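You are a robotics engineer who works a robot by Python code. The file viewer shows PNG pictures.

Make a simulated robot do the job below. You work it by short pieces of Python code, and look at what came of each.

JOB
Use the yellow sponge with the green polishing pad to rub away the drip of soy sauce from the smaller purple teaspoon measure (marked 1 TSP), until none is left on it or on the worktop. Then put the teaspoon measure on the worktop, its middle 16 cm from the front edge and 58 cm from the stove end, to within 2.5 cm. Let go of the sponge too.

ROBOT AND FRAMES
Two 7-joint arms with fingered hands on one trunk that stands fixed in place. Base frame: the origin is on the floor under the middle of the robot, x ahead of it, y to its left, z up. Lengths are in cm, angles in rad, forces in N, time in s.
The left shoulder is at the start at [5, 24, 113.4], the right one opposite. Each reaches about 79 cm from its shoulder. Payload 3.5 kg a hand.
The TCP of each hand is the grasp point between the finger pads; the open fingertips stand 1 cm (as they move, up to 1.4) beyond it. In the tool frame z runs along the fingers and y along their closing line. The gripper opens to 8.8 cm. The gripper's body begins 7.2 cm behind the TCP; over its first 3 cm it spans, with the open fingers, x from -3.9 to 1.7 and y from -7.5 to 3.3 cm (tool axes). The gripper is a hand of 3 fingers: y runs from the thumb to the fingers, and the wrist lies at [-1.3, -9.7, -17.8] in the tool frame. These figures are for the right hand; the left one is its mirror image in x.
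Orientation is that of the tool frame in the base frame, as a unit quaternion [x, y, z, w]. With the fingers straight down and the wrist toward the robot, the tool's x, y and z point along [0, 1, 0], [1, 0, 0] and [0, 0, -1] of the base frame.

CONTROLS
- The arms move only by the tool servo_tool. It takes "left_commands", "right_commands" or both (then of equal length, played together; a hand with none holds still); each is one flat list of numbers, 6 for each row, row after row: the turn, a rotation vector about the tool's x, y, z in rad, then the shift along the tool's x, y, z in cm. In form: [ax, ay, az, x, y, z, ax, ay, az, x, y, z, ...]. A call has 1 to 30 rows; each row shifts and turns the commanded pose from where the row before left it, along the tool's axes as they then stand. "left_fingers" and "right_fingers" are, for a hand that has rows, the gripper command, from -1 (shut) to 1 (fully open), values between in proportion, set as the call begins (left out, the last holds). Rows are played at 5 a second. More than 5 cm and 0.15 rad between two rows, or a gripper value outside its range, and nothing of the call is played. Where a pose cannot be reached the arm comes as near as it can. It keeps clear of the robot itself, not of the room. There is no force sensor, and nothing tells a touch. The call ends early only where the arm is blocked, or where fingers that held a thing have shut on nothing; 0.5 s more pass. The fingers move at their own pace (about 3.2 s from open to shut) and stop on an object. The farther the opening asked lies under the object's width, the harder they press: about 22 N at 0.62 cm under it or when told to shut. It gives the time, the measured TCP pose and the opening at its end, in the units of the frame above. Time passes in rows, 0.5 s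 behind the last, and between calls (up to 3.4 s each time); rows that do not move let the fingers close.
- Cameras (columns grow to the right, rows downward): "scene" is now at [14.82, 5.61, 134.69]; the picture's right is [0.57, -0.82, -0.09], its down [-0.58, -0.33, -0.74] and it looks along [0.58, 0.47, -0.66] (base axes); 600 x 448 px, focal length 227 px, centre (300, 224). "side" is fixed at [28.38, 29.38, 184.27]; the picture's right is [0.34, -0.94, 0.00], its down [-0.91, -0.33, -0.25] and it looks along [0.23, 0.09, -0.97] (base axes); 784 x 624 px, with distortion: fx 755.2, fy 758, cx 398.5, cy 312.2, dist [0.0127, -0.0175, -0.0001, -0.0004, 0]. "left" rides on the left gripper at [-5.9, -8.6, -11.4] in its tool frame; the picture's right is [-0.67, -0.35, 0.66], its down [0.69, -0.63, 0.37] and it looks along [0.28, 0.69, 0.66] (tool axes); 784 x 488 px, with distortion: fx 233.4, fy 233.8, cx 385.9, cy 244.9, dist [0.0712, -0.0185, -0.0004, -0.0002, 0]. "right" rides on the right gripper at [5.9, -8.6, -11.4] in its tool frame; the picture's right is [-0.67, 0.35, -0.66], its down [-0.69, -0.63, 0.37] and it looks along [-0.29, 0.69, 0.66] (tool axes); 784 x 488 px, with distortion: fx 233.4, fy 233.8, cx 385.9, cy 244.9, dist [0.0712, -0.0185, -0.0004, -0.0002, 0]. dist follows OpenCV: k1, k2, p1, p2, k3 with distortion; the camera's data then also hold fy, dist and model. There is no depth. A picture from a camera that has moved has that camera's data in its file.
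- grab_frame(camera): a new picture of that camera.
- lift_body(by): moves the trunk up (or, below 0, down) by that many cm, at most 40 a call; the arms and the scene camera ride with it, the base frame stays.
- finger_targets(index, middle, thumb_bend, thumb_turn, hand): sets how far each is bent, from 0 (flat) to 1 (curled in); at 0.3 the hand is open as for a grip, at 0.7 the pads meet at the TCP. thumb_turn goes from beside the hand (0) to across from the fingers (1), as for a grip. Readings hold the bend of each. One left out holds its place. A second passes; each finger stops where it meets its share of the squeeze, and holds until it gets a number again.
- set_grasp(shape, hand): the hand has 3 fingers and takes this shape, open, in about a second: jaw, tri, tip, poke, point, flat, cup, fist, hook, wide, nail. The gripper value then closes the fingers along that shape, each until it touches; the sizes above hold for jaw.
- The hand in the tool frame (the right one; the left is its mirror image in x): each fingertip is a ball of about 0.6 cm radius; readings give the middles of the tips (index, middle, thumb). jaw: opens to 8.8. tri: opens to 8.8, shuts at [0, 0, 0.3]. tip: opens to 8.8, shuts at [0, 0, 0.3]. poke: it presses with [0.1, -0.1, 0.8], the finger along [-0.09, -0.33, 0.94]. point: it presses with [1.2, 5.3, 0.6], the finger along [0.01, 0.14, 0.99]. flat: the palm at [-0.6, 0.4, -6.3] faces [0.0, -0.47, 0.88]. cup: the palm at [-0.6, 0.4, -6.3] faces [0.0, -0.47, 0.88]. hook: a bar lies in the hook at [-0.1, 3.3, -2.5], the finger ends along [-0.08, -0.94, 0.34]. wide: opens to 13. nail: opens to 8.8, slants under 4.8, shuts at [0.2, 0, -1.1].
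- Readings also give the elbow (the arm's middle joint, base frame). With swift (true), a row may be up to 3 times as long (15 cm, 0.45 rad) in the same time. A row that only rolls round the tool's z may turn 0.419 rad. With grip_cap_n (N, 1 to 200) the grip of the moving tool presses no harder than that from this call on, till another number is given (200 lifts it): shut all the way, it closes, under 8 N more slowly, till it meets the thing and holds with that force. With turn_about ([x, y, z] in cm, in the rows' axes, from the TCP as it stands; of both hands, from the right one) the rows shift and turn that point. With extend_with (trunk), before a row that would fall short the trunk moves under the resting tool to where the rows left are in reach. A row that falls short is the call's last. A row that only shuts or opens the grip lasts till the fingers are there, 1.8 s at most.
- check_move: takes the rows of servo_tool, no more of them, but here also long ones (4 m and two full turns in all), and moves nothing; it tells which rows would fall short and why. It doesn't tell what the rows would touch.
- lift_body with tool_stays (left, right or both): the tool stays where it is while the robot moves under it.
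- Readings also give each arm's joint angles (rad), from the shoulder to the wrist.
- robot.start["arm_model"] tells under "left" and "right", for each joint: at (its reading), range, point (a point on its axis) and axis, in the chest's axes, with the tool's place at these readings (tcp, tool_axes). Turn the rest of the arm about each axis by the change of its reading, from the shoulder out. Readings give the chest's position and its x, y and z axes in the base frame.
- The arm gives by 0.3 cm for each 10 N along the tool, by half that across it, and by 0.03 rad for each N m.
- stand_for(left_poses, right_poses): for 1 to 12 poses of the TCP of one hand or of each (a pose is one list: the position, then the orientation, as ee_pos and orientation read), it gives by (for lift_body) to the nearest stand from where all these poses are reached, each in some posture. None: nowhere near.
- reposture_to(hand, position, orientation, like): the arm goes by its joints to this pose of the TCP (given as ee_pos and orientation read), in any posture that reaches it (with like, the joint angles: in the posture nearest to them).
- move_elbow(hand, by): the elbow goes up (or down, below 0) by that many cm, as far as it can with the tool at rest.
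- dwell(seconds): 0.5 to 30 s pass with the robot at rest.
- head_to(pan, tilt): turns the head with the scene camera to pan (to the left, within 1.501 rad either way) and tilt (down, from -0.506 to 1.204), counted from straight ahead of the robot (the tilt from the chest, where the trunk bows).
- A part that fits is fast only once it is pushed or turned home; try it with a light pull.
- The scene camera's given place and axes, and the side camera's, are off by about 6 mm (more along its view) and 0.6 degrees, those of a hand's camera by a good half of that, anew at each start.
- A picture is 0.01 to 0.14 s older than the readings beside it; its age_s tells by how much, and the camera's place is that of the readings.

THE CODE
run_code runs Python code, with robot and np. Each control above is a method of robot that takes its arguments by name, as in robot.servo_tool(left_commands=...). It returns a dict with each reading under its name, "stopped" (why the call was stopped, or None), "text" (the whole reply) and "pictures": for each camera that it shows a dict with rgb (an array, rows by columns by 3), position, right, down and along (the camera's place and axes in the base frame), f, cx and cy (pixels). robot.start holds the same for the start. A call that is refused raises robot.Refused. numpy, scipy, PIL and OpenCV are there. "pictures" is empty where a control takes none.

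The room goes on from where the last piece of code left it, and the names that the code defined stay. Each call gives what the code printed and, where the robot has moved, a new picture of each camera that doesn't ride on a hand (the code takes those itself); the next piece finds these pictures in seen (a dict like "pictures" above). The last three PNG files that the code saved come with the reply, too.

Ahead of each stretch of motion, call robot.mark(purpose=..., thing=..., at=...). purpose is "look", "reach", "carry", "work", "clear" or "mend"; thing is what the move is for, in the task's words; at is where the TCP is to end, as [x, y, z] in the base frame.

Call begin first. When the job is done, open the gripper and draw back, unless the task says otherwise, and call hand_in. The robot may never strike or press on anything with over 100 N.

Request:
begin()

```text
The code runs in /workdir/runs/start0.
time: 0.0
left_ee_pos: [33.3, 39.53, 116.53]
left_orientation: [0.707, 0.707, 0.0, 0.0]
left_opening: 8.77
left_shape: jaw
left_bend: [0.3, 0.3, 0.3, 0.97]
left_fingertips: [[-0.56, 4.91, 0.23], [0.87, 5.0, 0.34], [0.0, -5.04, 0.06]]
left_joint angles: [-0.269, 1.597, 1.216, 2.175, 2.407, -2.039, 1.274]
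left_elbow: [4.74, 54.14, 117.06]
right_ee_pos: [43.79, 7.2, 118.85]
right_orientation: [0.706, 0.708, -0.001, -0.001]
right_opening: 8.77
right_shape: jaw
right_bend: [0.3, 0.3, 0.3, 0.97]
right_fingertips: [[0.63, 4.83, 0.19], [-0.87, 4.96, 0.26], [0.03, -5.03, 0.13]]
right_joint angles: [2.33, 0.604, -1.342, 1.655, -2.187, 1.925, -2.203]
right_elbow: [31.54, -22.61, 134.59]
trunk travel left (down, up): [-21.5, 23.9]
chest position: [1.84, 0.28, 113.83]
chest axes: [[0.9881, 0.0001, -0.1538], [-0.0004, 1.0, -0.0018], [0.1538, 0.0018, 0.9881]]
head pan, tilt: [0.614, 0.6]
at 0 s; pictures: scene, side
```

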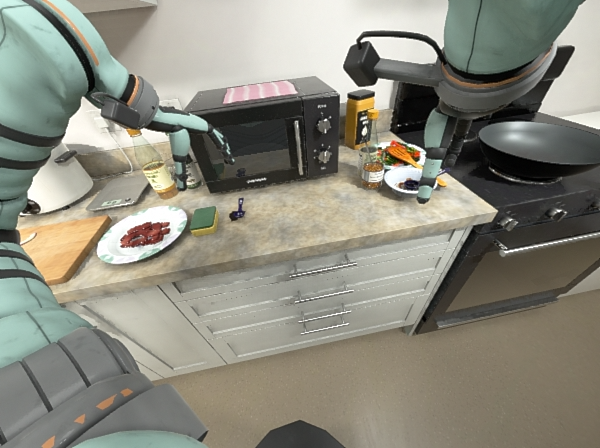

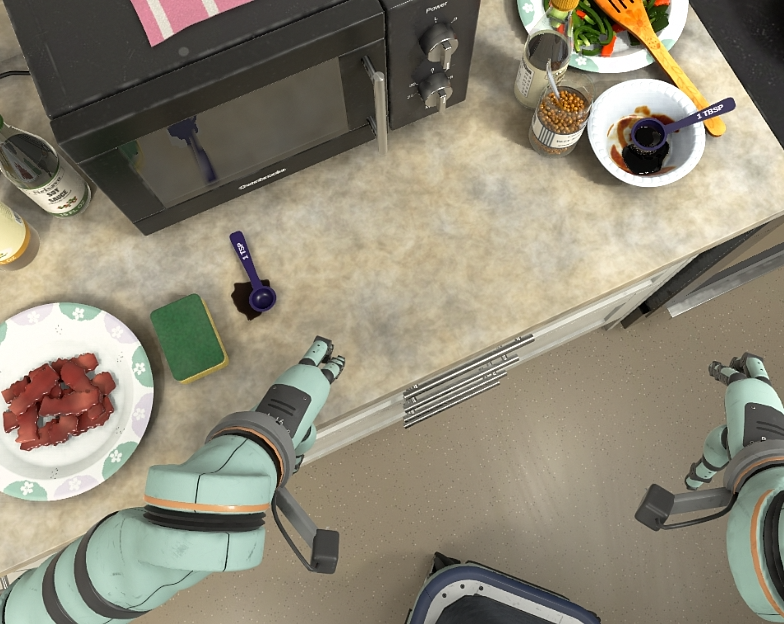

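```python
import numpy as np, cv2, pickle
from PIL import Image
print(robot.start.keys())
print(robot.start['text'])
print(robot.start['arm_model'])
P={}
for c in ['scene','side','left','right']:
    r=robot.grab_frame(camera=c)
    p=r['pictures'][c]; P[c]=p
    print(c,{k:v for k,v in p.items() if k!='rgb'})
    Image.fromarray(p['rgb']).save(f'{c}0.png')
im=P['side']['rgb'][200:420,120:360]
Image.fromarray(im).resize((1200,1100),Image.LANCZOS).save('z.png')
```

```text
dict_keys(['stopped', 'text', 'time', 'left_ee_pos', 'left_orientation', 'left_opening', 'left_shape', 'left_bend', 'left_fingertips', 'left_joint angles', 'left_elbow', 'right_ee_pos', 'right_orientation', 'right_opening', 'right_shape', 'right_bend', 'right_fingertips', 'right_joint angles', 'right_elbow', 'trunk travel left (down, up)', 'chest position', 'chest axes', 'head pan, tilt', 'pictures', 'arm_model'])
time: 0.0
left_ee_pos: [33.3, 39.53, 116.53]
left_orientation: [0.707, 0.707, 0.0, 0.0]
left_opening: 8.77
left_shape: jaw
left_bend: [0.3, 0.3, 0.3, 0.97]
left_fingertips: [[-0.56, 4.91, 0.23], [0.87, 5.0, 0.34], [0.0, -5.04, 0.06]]
left_joint angles: [-0.269, 1.597, 1.216, 2.175, 2.407, -2.039, 1.274]
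left_elbow: [4.74, 54.14, 117.06]
right_ee_pos: [43.79, 7.2, 118.85]
right_orientation: [0.706, 0.708, -0.001, -0.001]
right_opening: 8.77
right_shape: jaw
right_bend: [0.3, 0.3, 0.3, 0.97]
right_fingertips: [[0.63, 4.83, 0.19], [-0.87, 4.96, 0.26], [0.03, -5.03, 0.13]]
right_joint angles: [2.33, 0.604, -1.342, 1.655, -2.187, 1.925, -2.203]
right_elbow: [31.54, -22.61, 134.59]
trunk travel left (down, up): [-21.5, 23.9]
chest position: [1.84, 0.28, 113.83]
chest axes: [[0.9881, 0.0001, -0.1538], [-0.0004, 1.0, -0.0018], [0.1538, 0.0018, 0.9881]]
head pan, tilt: [0.614, 0.6]
{'left': {'at': [-0.26826, 1.59645, 1.21632, 2.1752, 2.40698, -2.03872, 1.27339], 'range': [[-1.15192, 2.96706], [-0.40143, 2.56563], [-2.56563, 2.56563], [0.03491, 2.51327], [-2.86234, 2.86234], [-2.86234, 2.86234], [-3.00197, 3.00197]], 'point': [[3.72, 17.1, 0.12], [3.19, 23.82, 0.2], [2.54, 32.82, 0.53], [2.67, 53.86, 3.67], [8.12, 51.16, 11.08], [18.06, 40.33, 23.8], [22.02, 40.34, 19.97]], 'axis': [[0.0009, -0.9548, -0.2972], [0.9648, 0.079, -0.2508], [0.0721, -0.9967, -0.0365], [0.817, 0.08, -0.571], [-0.5117, 0.557, -0.6541], [-0.9352, -0.2526, -0.2481], [-0.7187, -0.002, 0.6953]], 'slides': [False, False, False, False, False, False, False], 'tcp': [30.4, 39.11, 7.73], 'tool_axes': [[0.0004, 1.0, 0.0032], [0.9878, -0.0009, 0.1556], [0.1556, 0.0031, -0.9878]]}, 'right': {'at': [2.33071, 0.60458, -1.34251, 1.6537, -2.18777, 1.9251, -2.20313], 'range': [[-1.15192, 2.96706], [-0.40143, 2.56563], [-2.56563, 2.56563], [0.03491, 2.51327], [-2.86234, 2.86234], [-2.86234, 2.86234], [-3.00197, 3.00197]], 'point': [[3.73, -17.5, 0.06], [5.17, -23.25, 3.27], [11.4, -24.1, 9.75], [26.1, -23.19, 25.1], [28.08, -14.07, 27.34], [28.04, 5.36, 27.66], [31.99, 5.38, 23.83]], 'axis': [[-0.0004, -0.9559, 0.2938],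 [0.6905, -0.2128, -0.6913], [0.6899, -0.0934, 0.7179], [-0.7218, -0.0128, 0.692], [-0.0019, 0.9999, 0.0165], [-0.1282, 0.514, -0.8482], [0.7176, 0.0029, -0.6965]], 'slides': [False, False, False, False, False, False, False], 'tcp': [40.35, 6.69, 11.58], 'tool_axes': [[-0.0013, 1.0, 0.0027], [0.9881, 0.0009, 0.1539], [0.1539, 0.0029, -0.9881]]}}
scene {'position': array([ 14.82,   5.61, 134.69]), 'right': array([ 0.5696, -0.8173, -0.0872]), 'down': array([-0.5834, -0.3274, -0.7433]), 'along': array([ 0.5789,  0.4742, -0.6633]), 'f': 227.2, 'cx': 300.0, 'cy': 224.0, 'age_s': 0.105}
side {'position': array([ 28.38,  29.38, 184.27]), 'right': array([ 0.3442, -0.9389,  0.    ]), 'down': array([-0.9097, -0.3336, -0.2472]), 'along': array([ 0.2321,  0.0851, -0.969 ]), 'f': 755.2, 'cx': 398.5, 'cy': 312.2, 'fy': 758.0, 'dist': array([ 0.0127, -0.0175, -0.0001, -0.0004,  0.    ]), 'model': 'radial', 'age_s': 0.128}
left {'position': array([ 24.73,  33.51, 127.8 ]), 'right': array([-0.3493, -0.6701, -0.6549]), 'down': array([-0.628 ,  0.6862, -0.3671]), 'along': array([ 0.6953,  0.2831, -0.6606]), 'f': 233.4, 'cx': 385.9, 'cy': 244.9, 'fy': 233.8, 'dist': array([ 0.0712, -0.0185, -0.0004, -0.0002,  0.    ]), 'model': 'radial', 'age_s': 0.125}
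right {'position': array([ 35.26,  12.98, 130.08]), 'right': array([ 0.3524, -0.6691,  0.6542]), 'down': array([-0.6289, -0.6871, -0.364 ]), 'along': array([ 0.6931, -0.2831, -0.6629]), 'f': 233.4, 'cx': 385.9, 'cy': 244.9, 'fy': 233.8, 'dist': array([ 0.0712, -0.0185, -0.0004, -0.0002,  0.    ]), 'model': 'radial', 'age_s': 0.105}
at 0 s; pictures: left0.png, right0.png, z.png
```

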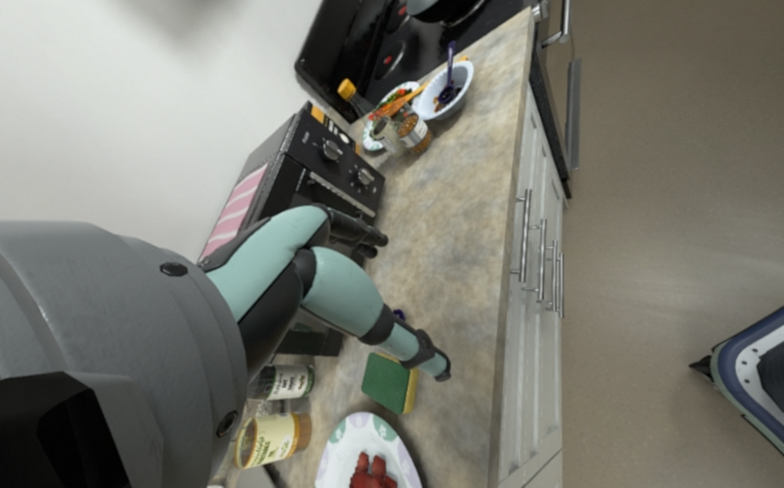

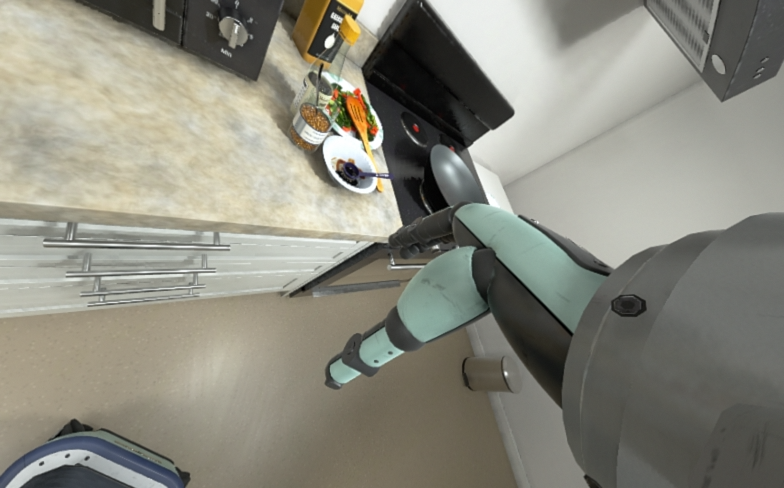

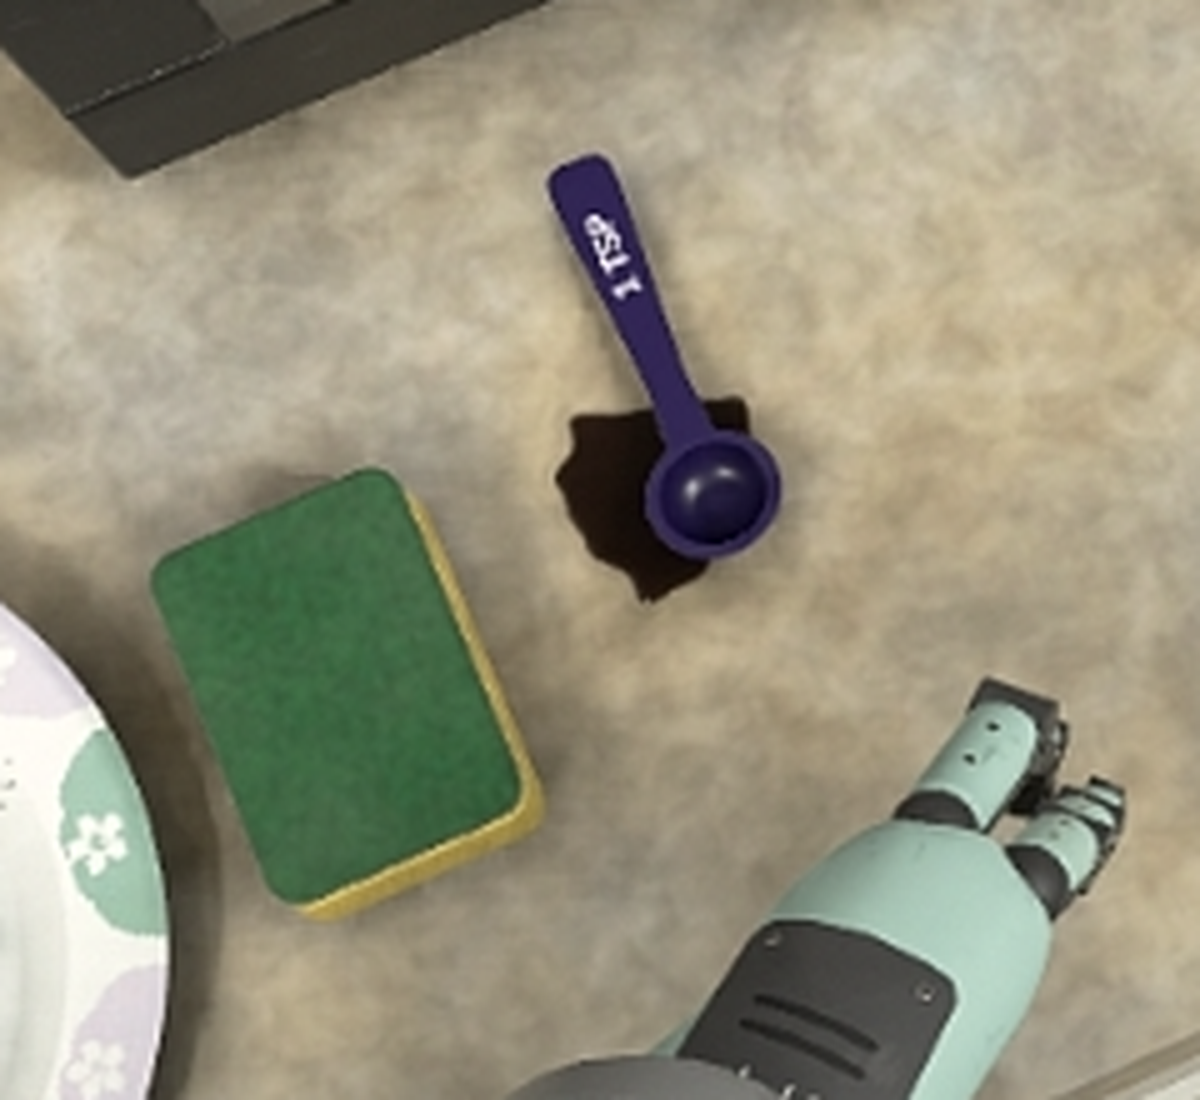

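```python
def ray(p,u,v):
    if 'dist' in p:
        K=np.array([[p['f'],0,p['cx']],[0,p['fy'],p['cy']],[0,0,1]])
        x,y=cv2.undistortPointsIter(np.array([[[u,v]]],float),K,np.array(p['dist']),None,None,(3,100,1e-9))[0,0]
    else:
        x=(u-p['cx'])/p['f']; y=(v-p['cy'])/p['f']
    d=x*p['right']+y*p['down']+p['along']
    return np.array(p['position'],float),d/np.linalg.norm(d)
def onz(p,u,v,z):
    o,d=ray(p,u,v); return o+d*(z-o[2])/d[2]
def proj(p,X):
    X=np.atleast_2d(np.array(X,float))-p['position']
    c=np.stack([X@p['right'],X@p['down'],X@p['along']],1)
    K=np.array([[p['f'],0,p['cx']],[0,p.get('fy',p['f']),p['cy']],[0,0,1]])
    uv,_=cv2.projectPoints(c,np.zeros(3),np.zeros(3),K,np.array(p.get('dist',np.zeros(5)),float))
    return uv[:,0]
def tri(obs):
    A=np.zeros((3,3));b=np.zeros(3);rs=[]
    for p,u,v in obs:
        o,d=ray(p,u,v);M=np.eye(3)-np.outer(d,d);A+=M;b+=M@o;rs.append((o,M))
    X=np.linalg.solve(A,b)
    return X.round(2),[round(float(np.linalg.norm(M@(X-o))),2) for o,M in rs]
def zoom(p,x0,y0,x1,y1,s,name,pts=None,grid=10,gamma=1.0):
    im=p['rgb'][y0:y1,x0:x1]
    if gamma!=1: im=(255*(im/255.)**gamma).astype(np.uint8)
    im=cv2.resize(im,None,fx=s,fy=s,interpolation=cv2.INTER_CUBIC).copy()
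    if grid:
        for x in range((x0//grid+1)*grid,x1,grid):
            X=int((x-x0+.5)*s);cv2.line(im,(X,0),(X,8),(255,0,0),1);cv2.putText(im,str(x),(X-12,20),0,.4,(255,0,0),1)
        for y in range((y0//grid+1)*grid,y1,grid):
            Y=int((y-y0+.5)*s);cv2.line(im,(0,Y),(8,Y),(255,0,0),1);cv2.putText(im,str(y),(10,Y+4),0,.4,(255,0,0),1)
    if pts is not None:
        for u,v in pts:
            cv2.drawMarker(im,(int((u-x0+.5)*s),int((v-y0+.5)*s)),(255,0,255),cv2.MARKER_CROSS,10,1)
    Image.fromarray(im).save(name)
zoom(P['scene'],170,175,270,250,12,'a.png')
zoom(P['scene'],400,150,530,260,9,'b.png')
zoom(P['left'],330,290,470,430,8,'c.png')
```

```text
at 0 s; pictures: a.png, b.png, c.png
```

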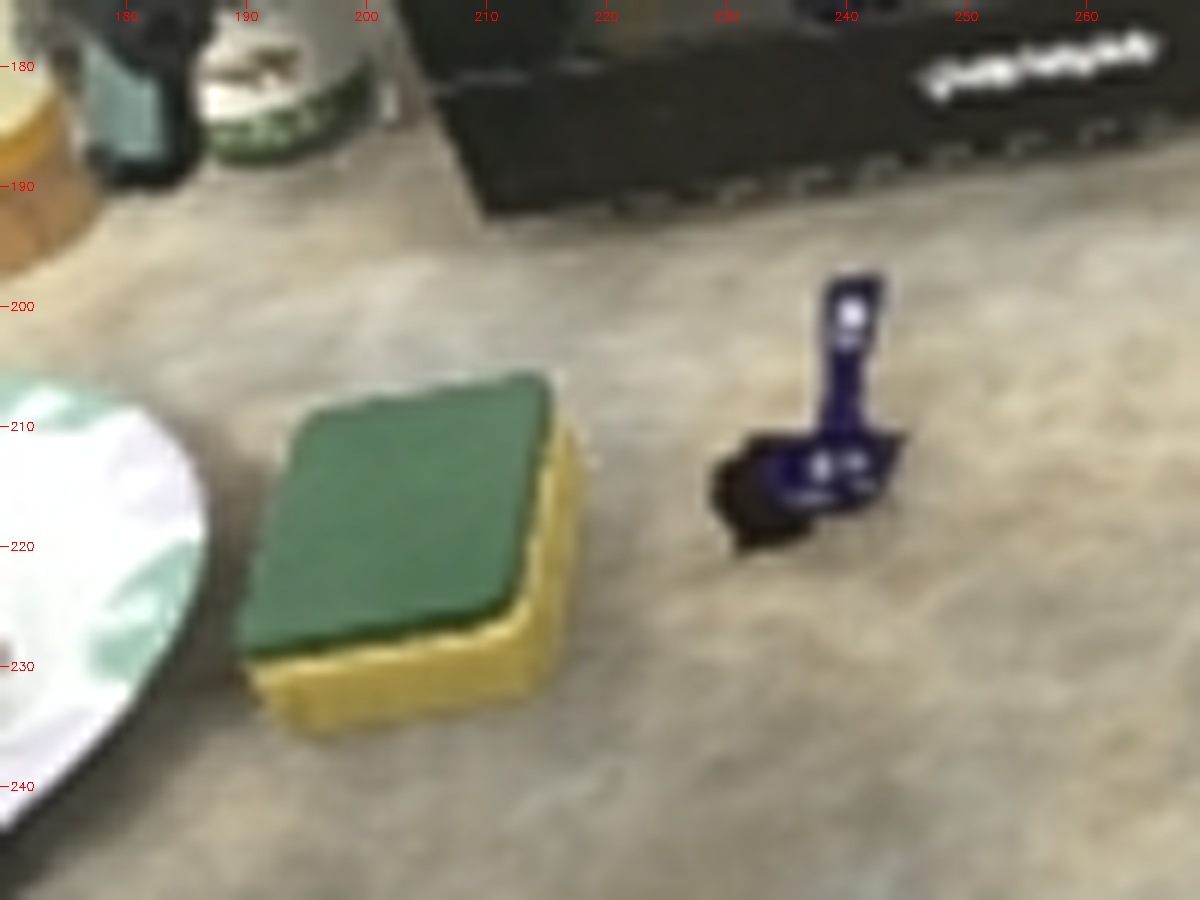

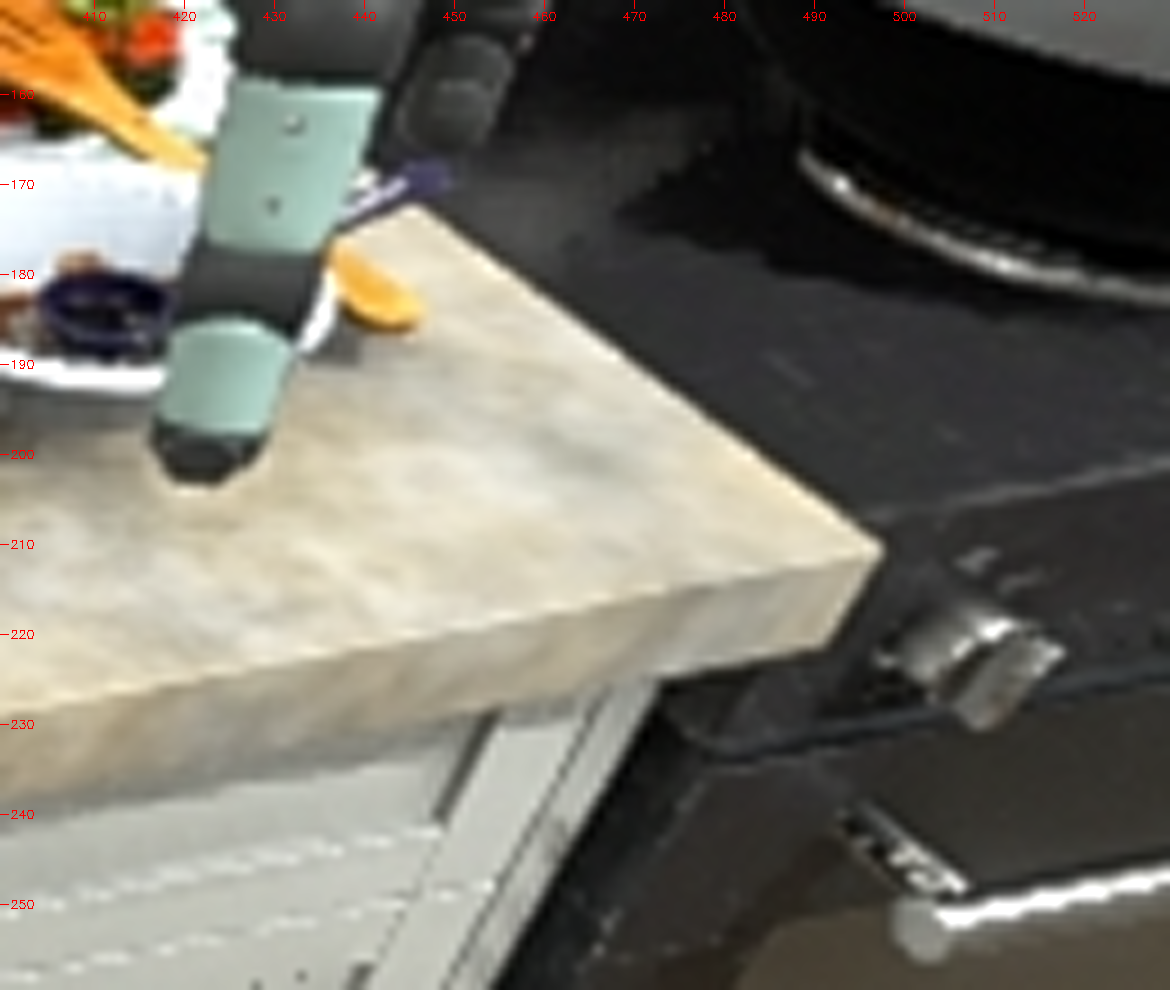

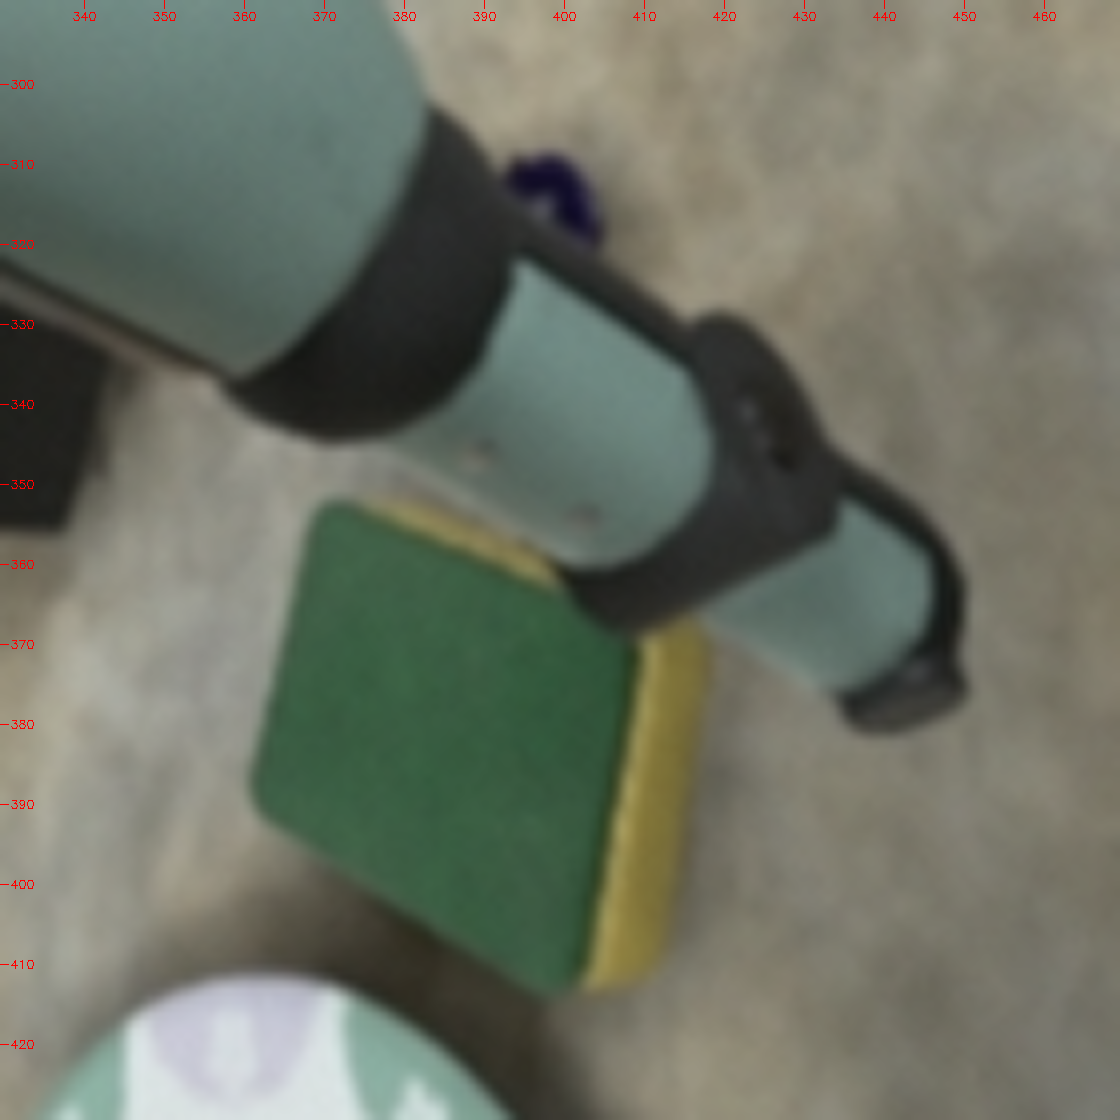

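```python
S,D,L,R=P['scene'],P['side'],P['left'],P['right']
def zs(x,y): return (120+x/5-.5,200+y/5-.5)
print('drip tip',tri([(S,231,220.5),(D,*zs(648,603))]))
print('drip ur',tri([(S,245,210.7),(D,*zs(745,398))]))
print('micro corner',tri([(S,209.7,192.6),(D,*zs(128,179)),(L,337.5,356)]))
print('sponge far right',tri([(S,215,205.7),(D,*zs(388,470)),(L,370,352.3)]))
print('sponge far left',tri([(S,194.3,209.3),(D,*zs(152,568)),(L,361,390)]))
print('sponge near left',tri([(S,189.7,229),(D,*zs(285,903)),(L,401,413.5)]))
print('handle end',tri([(S,240.7,197.5),(D,*zs(575,160))]))
print('corner',tri([(S,497.5,210.3),(L,531,7)]))
zoom(L,480,0,580,80,10,'a.png')
zoom(R,340,150,440,270,9,'b.png')
```

```text
drip tip (array([42.91, 54.67, 92.47]), [0.09, 0.09])
drip ur (array([48.66, 54.55, 92.23]), [0.16, 0.16])
micro corner (array([48.39, 70.83, 93.5 ]), [0.48, 0.21, 0.67])
sponge far right (array([43.31, 61.03, 94.97]), [0.39, 0.24, 0.59])
sponge far left (array([39.09, 65.43, 94.9 ]), [0.47, 0.25, 0.64])
sponge near left (array([32.81, 58.92, 94.95]), [0.33, 0.26, 0.56])
handle end (array([53.07, 61.08, 92.3 ]), [0.13, 0.13])
corner (array([83.97, -7.93, 90.83]), [0.49, 0.49])
at 0 s; pictures: a.png, b.png
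```

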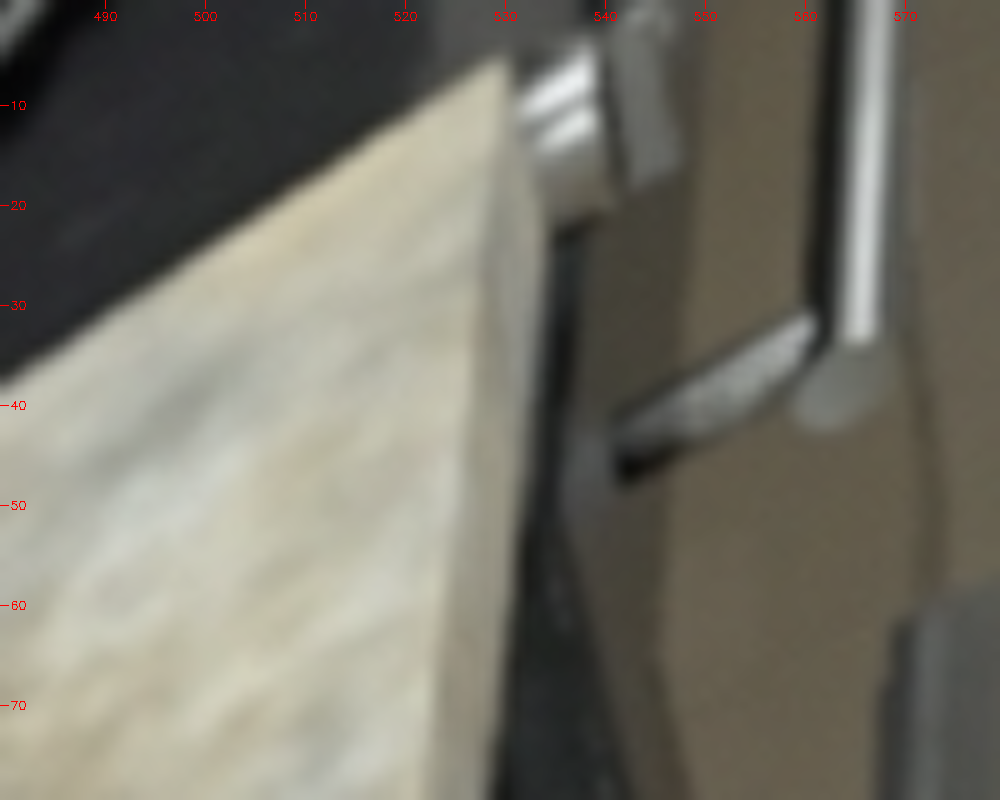

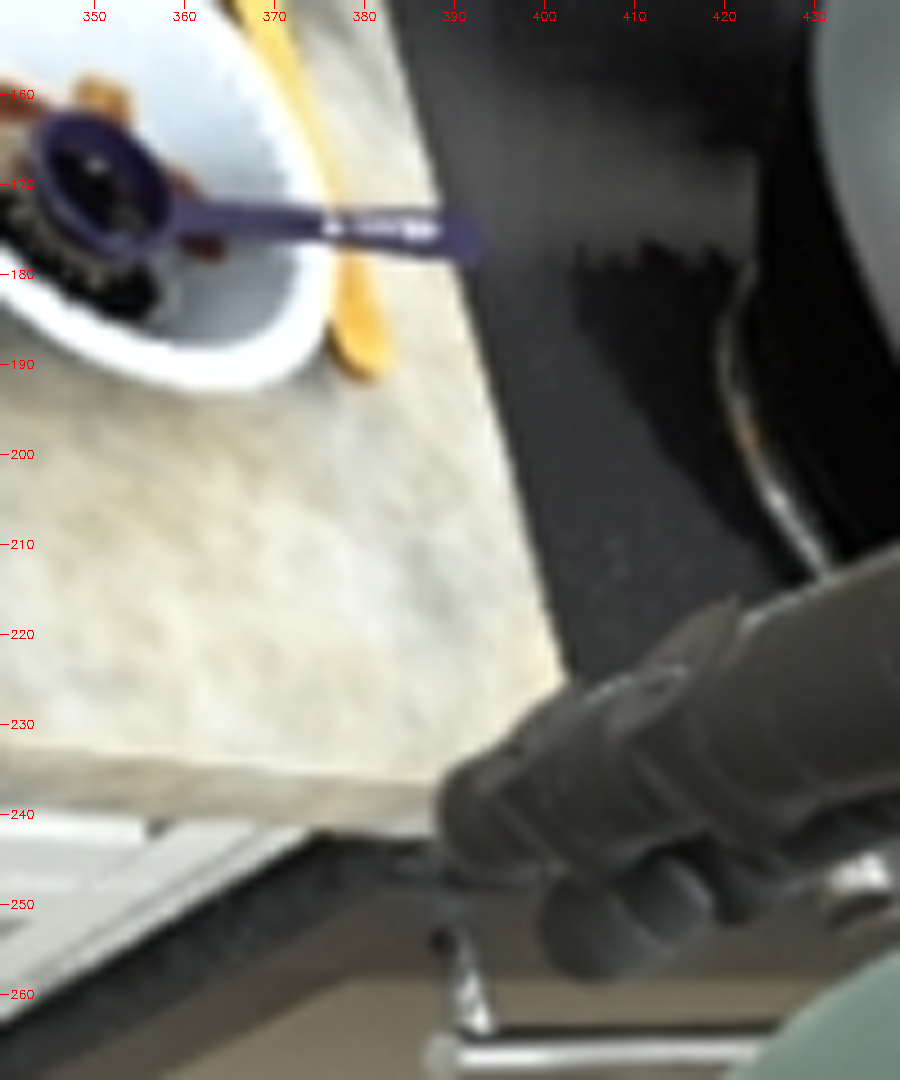

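```python
def ortho(p,z,x0=0,x1=110,y0=-20,y1=90,res=0.15):
    xs=np.arange(x1,x0,-res); ys=np.arange(y1,y0,-res)
    Y,X=np.meshgrid(ys,xs)
    Q=np.stack([X,Y,np.full_like(X,z)],-1)-p['position']
    a=Q@p['along'];x=Q@p['right']/a;y=Q@p['down']/a
    r2=x*x+y*y
    bad=(a<=0)|(r2>4)
    if 'dist' in p:
        k1,k2,p1,p2,k3=p['dist'];f=1+k1*r2+k2*r2*r2
        x,y=x*f+2*p1*x*y+p2*(r2+2*x*x),y*f+p1*(r2+2*y*y)+2*p2*x*y
    u=(x*p['f']+p['cx']).astype(np.float32);v=(y*p.get('fy',p['f'])+p['cy']).astype(np.float32)
    u[bad]=-10
    return cv2.remap(p['rgb'],u,v,cv2.INTER_CUBIC)
O={c:ortho(P[c],91.5) for c in P}
Image.fromarray(np.vstack([np.hstack([O['scene'],O['side']]),np.hstack([O['left'],O['right']])])).save('a.png')
```

```text
at 0 s; pictures: a.png
```

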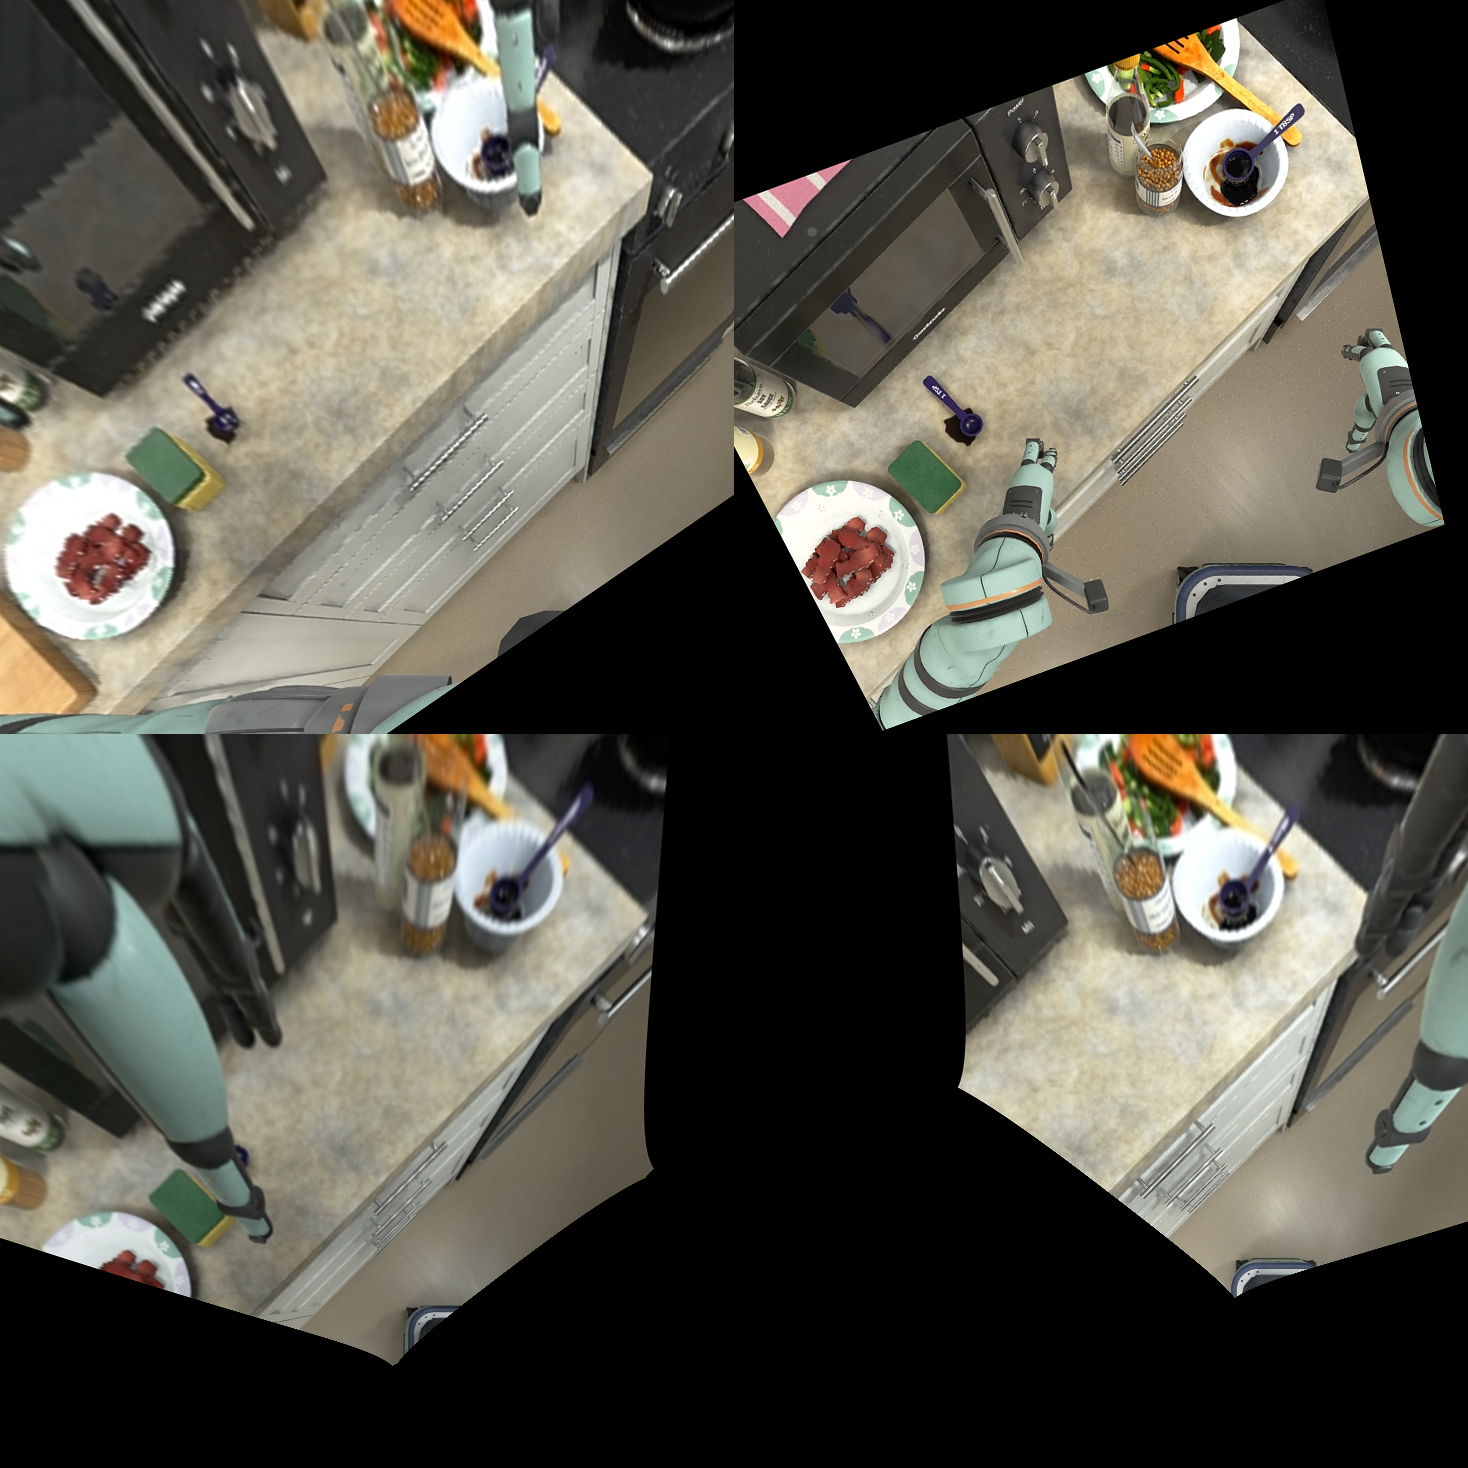

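```python
from scipy.spatial.transform import Rotation as Rot, Slerp
from scipy.optimize import least_squares
def hp(im):
    g=im.astype(np.float32)
    g=np.log(g+20)
    return cv2.GaussianBlur(g,(0,0),1.5)-cv2.GaussianBlur(g,(0,0),10)
res=.15
def o2w(i,j,z=91.5): return np.array([110-i*res,90-j*res,z])
# worktop mask in side ortho
poly=np.array([[1290,240],[1010,490],[1000,440],[960,540],[1000,430],[900,400],[1020,275],[1085,200],[1150,230],[1240,230],[1330,150],[1355,180]])-[734,0]
mask=np.zeros(O['side'].shape[:2],np.uint8);cv2.fillPoly(mask,[poly],1)
def matches(pa,pb,z=91.5,hw=16,sr=14,th=0.7,step=12,mask=None):
    A=hp(ortho(pa,z));B=hp(ortho(pb,z));out=[]
    for i in range(40,A.shape[0]-40,step):
        for j in range(40,A.shape[1]-40,step):
            if mask is not None and not mask[i,j]: continue
            t=A[i-hw:i+hw+1,j-hw:j+hw+1]
            if np.abs(t).max()>0.22 or t.std()<0.005: continue
            w=B[i-hw-sr:i+hw+sr+1,j-hw-sr:j+hw+sr+1]
            m=cv2.matchTemplate(w,t,cv2.TM_CCOEFF_NORMED)
            _,mx,_,(x,y)=cv2.minMaxLoc(m)
            if mx<th or min(x,y)==0 or max(x,y)==2*sr: continue
            dx=.5*(m[y,x-1]-m[y,x+1])/(m[y,x-1]-2*m[y,x]+m[y,x+1]);dy=.5*(m[y-1,x]-m[y+1,x])/(m[y-1,x]-2*m[y,x]+m[y+1,x])
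            out.append((proj(pa,o2w(i,j,z))[0],proj(pb,o2w(i+y+dy-sr,j+x+dx-sr,z))[0],mx,i,j))
    return out
mask=np.zeros(O['side'].shape[:2],np.uint8);cv2.fillPoly(mask,[np.array([[640,175],[130,690],[0,420],[100,410],[340,180],[520,60]])],1)
M={c:matches(D,P[c],mask=mask) for c in ['scene','left','right']}
print({c:len(M[c]) for c in M})
def adj(p,x):
    q=dict(p);Rm=Rot.from_rotvec(x[3:6]).as_matrix()
    q['position']=p['position']+x[:3]
    for k in['right','down','along']: q[k]=Rm@p[k]
    return q
def rays(p,uv):
    uv=np.asarray(uv,float)
    K=np.array([[p['f'],0,p['cx']],[0,p.get('fy',p['f']),p['cy']],[0,0,1]])
    n=cv2.undistortPointsIter(uv[:,None,:].copy(),K,np.array(p.get('dist',np.zeros(5)),float),None,None,(3,100,1e-9))[:,0]
    return n[:,:1]*p['right']+n[:,1:]*p['down']+p['along']
def onzs(p,uv,z):
    d=rays(p,uv);return p['position']+d*((z-p['position'][2])/d[:,2])[:,None]
names=['side','scene','left','right']
sig={'side':(.45,.007),'scene':(.45,.007),'left':(.25,.004),'right':(.25,.004)}
def f(x,off):
    z=x[24];cam={c:adj(P[c],x[6*k:6*k+6]) for k,c in enumerate(names)};r=[]
    for c in M:
        a=onzs(cam['side'],np.array([m[0] for m in M[c]])+off,z);b=onzs(cam[c],np.array([m[1] for m in M[c]])+off,z)
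        r.append(((a-b)[:,:2]/0.15).ravel())
    for k,c in enumerate(names):
        r.append(x[6*k:6*k+3]/sig[c][0]);r.append(x[6*k+3:6*k+6]/sig[c][1])
    return np.concatenate(r)
for off in [.5,0]:
    x0=np.zeros(25);x0[24]=91.5
    s=least_squares(f,x0,loss='soft_l1',args=(off,))
    print(off,s.x[24],s.cost,np.sqrt(np.linalg.inv(s.jac.T@s.jac)[24,24]),np.median(np.abs(s.fun))*.15);print(s.x[:24].reshape(4,6).round(3))
X0=s.x
C={c:adj(P[c],X0[6*k:6*k+6]) for k,c in enumerate(names)}
```

```text
{'scene': 332, 'left': 315, 'right': 256}
0.5 91.32197656702432 120.72062005587968 0.6093147193966016 0.01619633400043341
[[ 9.600e-02  1.570e-01 -1.608e+00  0.000e+00  1.000e-03 -3.000e-03]
 [ 2.680e-01 -6.900e-02 -7.430e-01 -2.000e-03 -1.000e-03  4.000e-03]
 [-9.100e-02 -2.130e-01  3.460e-01  1.000e-03 -1.000e-03 -1.000e-03]
 [-1.400e-02  1.640e-01  5.100e-02  1.000e-03  2.000e-03 -1.000e-03]]
0 91.30439516181538 120.34186741377697 0.5919421163899891 0.015418313624756763
[[ 2.600e-02  1.460e-01 -1.836e+00 -1.000e-03 -0.000e+00 -3.000e-03]
 [ 3.570e-01 -8.000e-02 -8.680e-01 -4.000e-03 -0.000e+00  3.000e-03]
 [-7.000e-02 -1.680e-01  2.270e-01 -0.000e+00  1.000e-03 -0.000e+00]
 [-2.700e-02  1.380e-01  9.700e-02 -0.000e+00  3.000e-03 -1.000e-03]]
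at 0 s; pictures: none, as the robot has not moved
```

```python
def prior(c,x):
    p=P[c];s=sig[c]
    t=np.array([x[:3]@p['right']/s[0],x[:3]@p['down']/s[0],x[:3]@p['along']/(2*s[0])])
    return np.concatenate([t,x[3:6]/s[1]])
def f(x,off):
    z=x[24];cam={c:adj(P[c],x[6*k:6*k+6]) for k,c in enumerate(names)};r=[]
    for c in M:
        a=onzs(cam['side'],np.array([m[0] for m in M[c]])+off,z);b=onzs(cam[c],np.array([m[1] for m in M[c]])+off,z)
        r.append(((a-b)[:,:2]/0.1).ravel())
    for k,c in enumerate(names): r.append(prior(c,x[6*k:6*k+6]))
    return np.concatenate(r)
# drop outliers
for c in M:
    a=onzs(C['side'],np.array([m[0] for m in M[c]]),X0[24]);b=onzs(C[c],np.array([m[1] for m in M[c]]),X0[24])
    M[c]=[m for m,e in zip(M[c],np.linalg.norm(a-b,axis=1)) if e<.12]
for off in [.5,0]:
    s=least_squares(f,X0,args=(off,))
    print(off,s.x[24],s.cost,np.sqrt(np.linalg.inv(s.jac.T@s.jac)[24,24]));print(s.x[:24].reshape(4,6).round(3))
np.set_printoptions(suppress=True,precision=3)
X0=s.x;ZT=X0[24]
C={c:adj(P[c],X0[6*k:6*k+6]) for k,c in enumerate(names)}
S,D,L,R=C['scene'],C['side'],C['left'],C['right']
print('drip tip',tri([(S,231,220.5),(D,*zs(648,603))]))
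print('micro corner',tri([(S,209.7,192.6),(D,*zs(128,179)),(L,337.5,356)]))
print('sponge far right',tri([(S,215,205.7),(D,*zs(388,470)),(L,370,352.3)]))
print('sponge far left',tri([(S,194.3,209.3),(D,*zs(152,568)),(L,361,390)]))
print('sponge near left',tri([(S,189.7,229),(D,*zs(285,903)),(L,401,413.5)]))
print('handle end',tri([(S,240.7,197.5),(D,*zs(575,160))]))
print('bowl',tri([(S,238,213.8),(D,*zs(714,494))]))
print('corner',tri([(S,497.5,210.3),(L,530.3,5)]),onz(S,497.5,210.3,ZT),onz(L,530.3,5,ZT))
def T(r,h): return np.array(r[h+'_ee_pos']),Rot.from_quat(r[h+'_orientation'])
tips=[]
for h in['left','right']:
    p,q=T(robot.start,h);tips+=list(p+q.apply(robot.start[h+'_fingertips']))
zoom(D,690,335,784,505,6,'a.png',proj(D,tips))
zoom(D,280,320,370,470,7,'b.png',proj(D,tips))
zoom(S,160,110,480,215,5,'c.png',proj(S,tips))
```

```text
0.5 91.31912321895487 62.1120079724513 0.5268253108279801
[[ 7.90e-02  6.80e-02 -1.30e+00  2.00e-03  2.00e-03 -3.00e-03]
 [ 1.54e-01 -1.46e-01 -6.78e-01 -1.00e-03 -2.00e-03  5.00e-03]
 [-1.99e-01 -1.52e-01  5.01e-01  2.00e-03  0.00e+00 -0.00e+00]
 [-1.09e-01  1.86e-01  1.00e-01  2.00e-03  2.00e-03 -1.00e-03]]
0 91.32929492407433 61.98989653783612 0.5265058743925068
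[[ 2.100e-02  1.110e-01 -1.484e+00  1.000e-03  1.000e-03 -2.000e-03]
 [ 2.470e-01 -1.510e-01 -7.610e-01 -3.000e-03 -1.000e-03  4.000e-03]
 [-1.640e-01 -9.700e-02  4.180e-01  0.000e+00  2.000e-03 -0.000e+00]
 [-1.130e-01  1.670e-01  1.940e-01  0.000e+00  3.000e-03 -1.000e-03]]
drip tip (array([42.91, 54.6 , 91.54]), [0.01, 0.01])
micro corner (array([48.27, 70.66, 93.1 ]), [0.03, 0.02, 0.05])
sponge far right (array([43.31, 61.05, 94.38]), [0.04, 0.04, 0.06])
sponge far left (array([39.07, 65.45, 94.31]), [0.13, 0.1, 0.05])
sponge near left (array([32.83, 59.11, 94.13]), [0.04, 0.02, 0.05])
handle end (array([52.98, 60.93, 91.45]), [0.05, 0.05])
bowl (array([45.73, 53.99, 92.4 ]), [0.16, 0.16])
corner (array([83.  , -7.64, 91.48]), [0.04, 0.04]) [83.332 -7.698 91.329] [83.169 -7.77  91.329]
at 0 s; pictures: a.png, b.png, c.png
```

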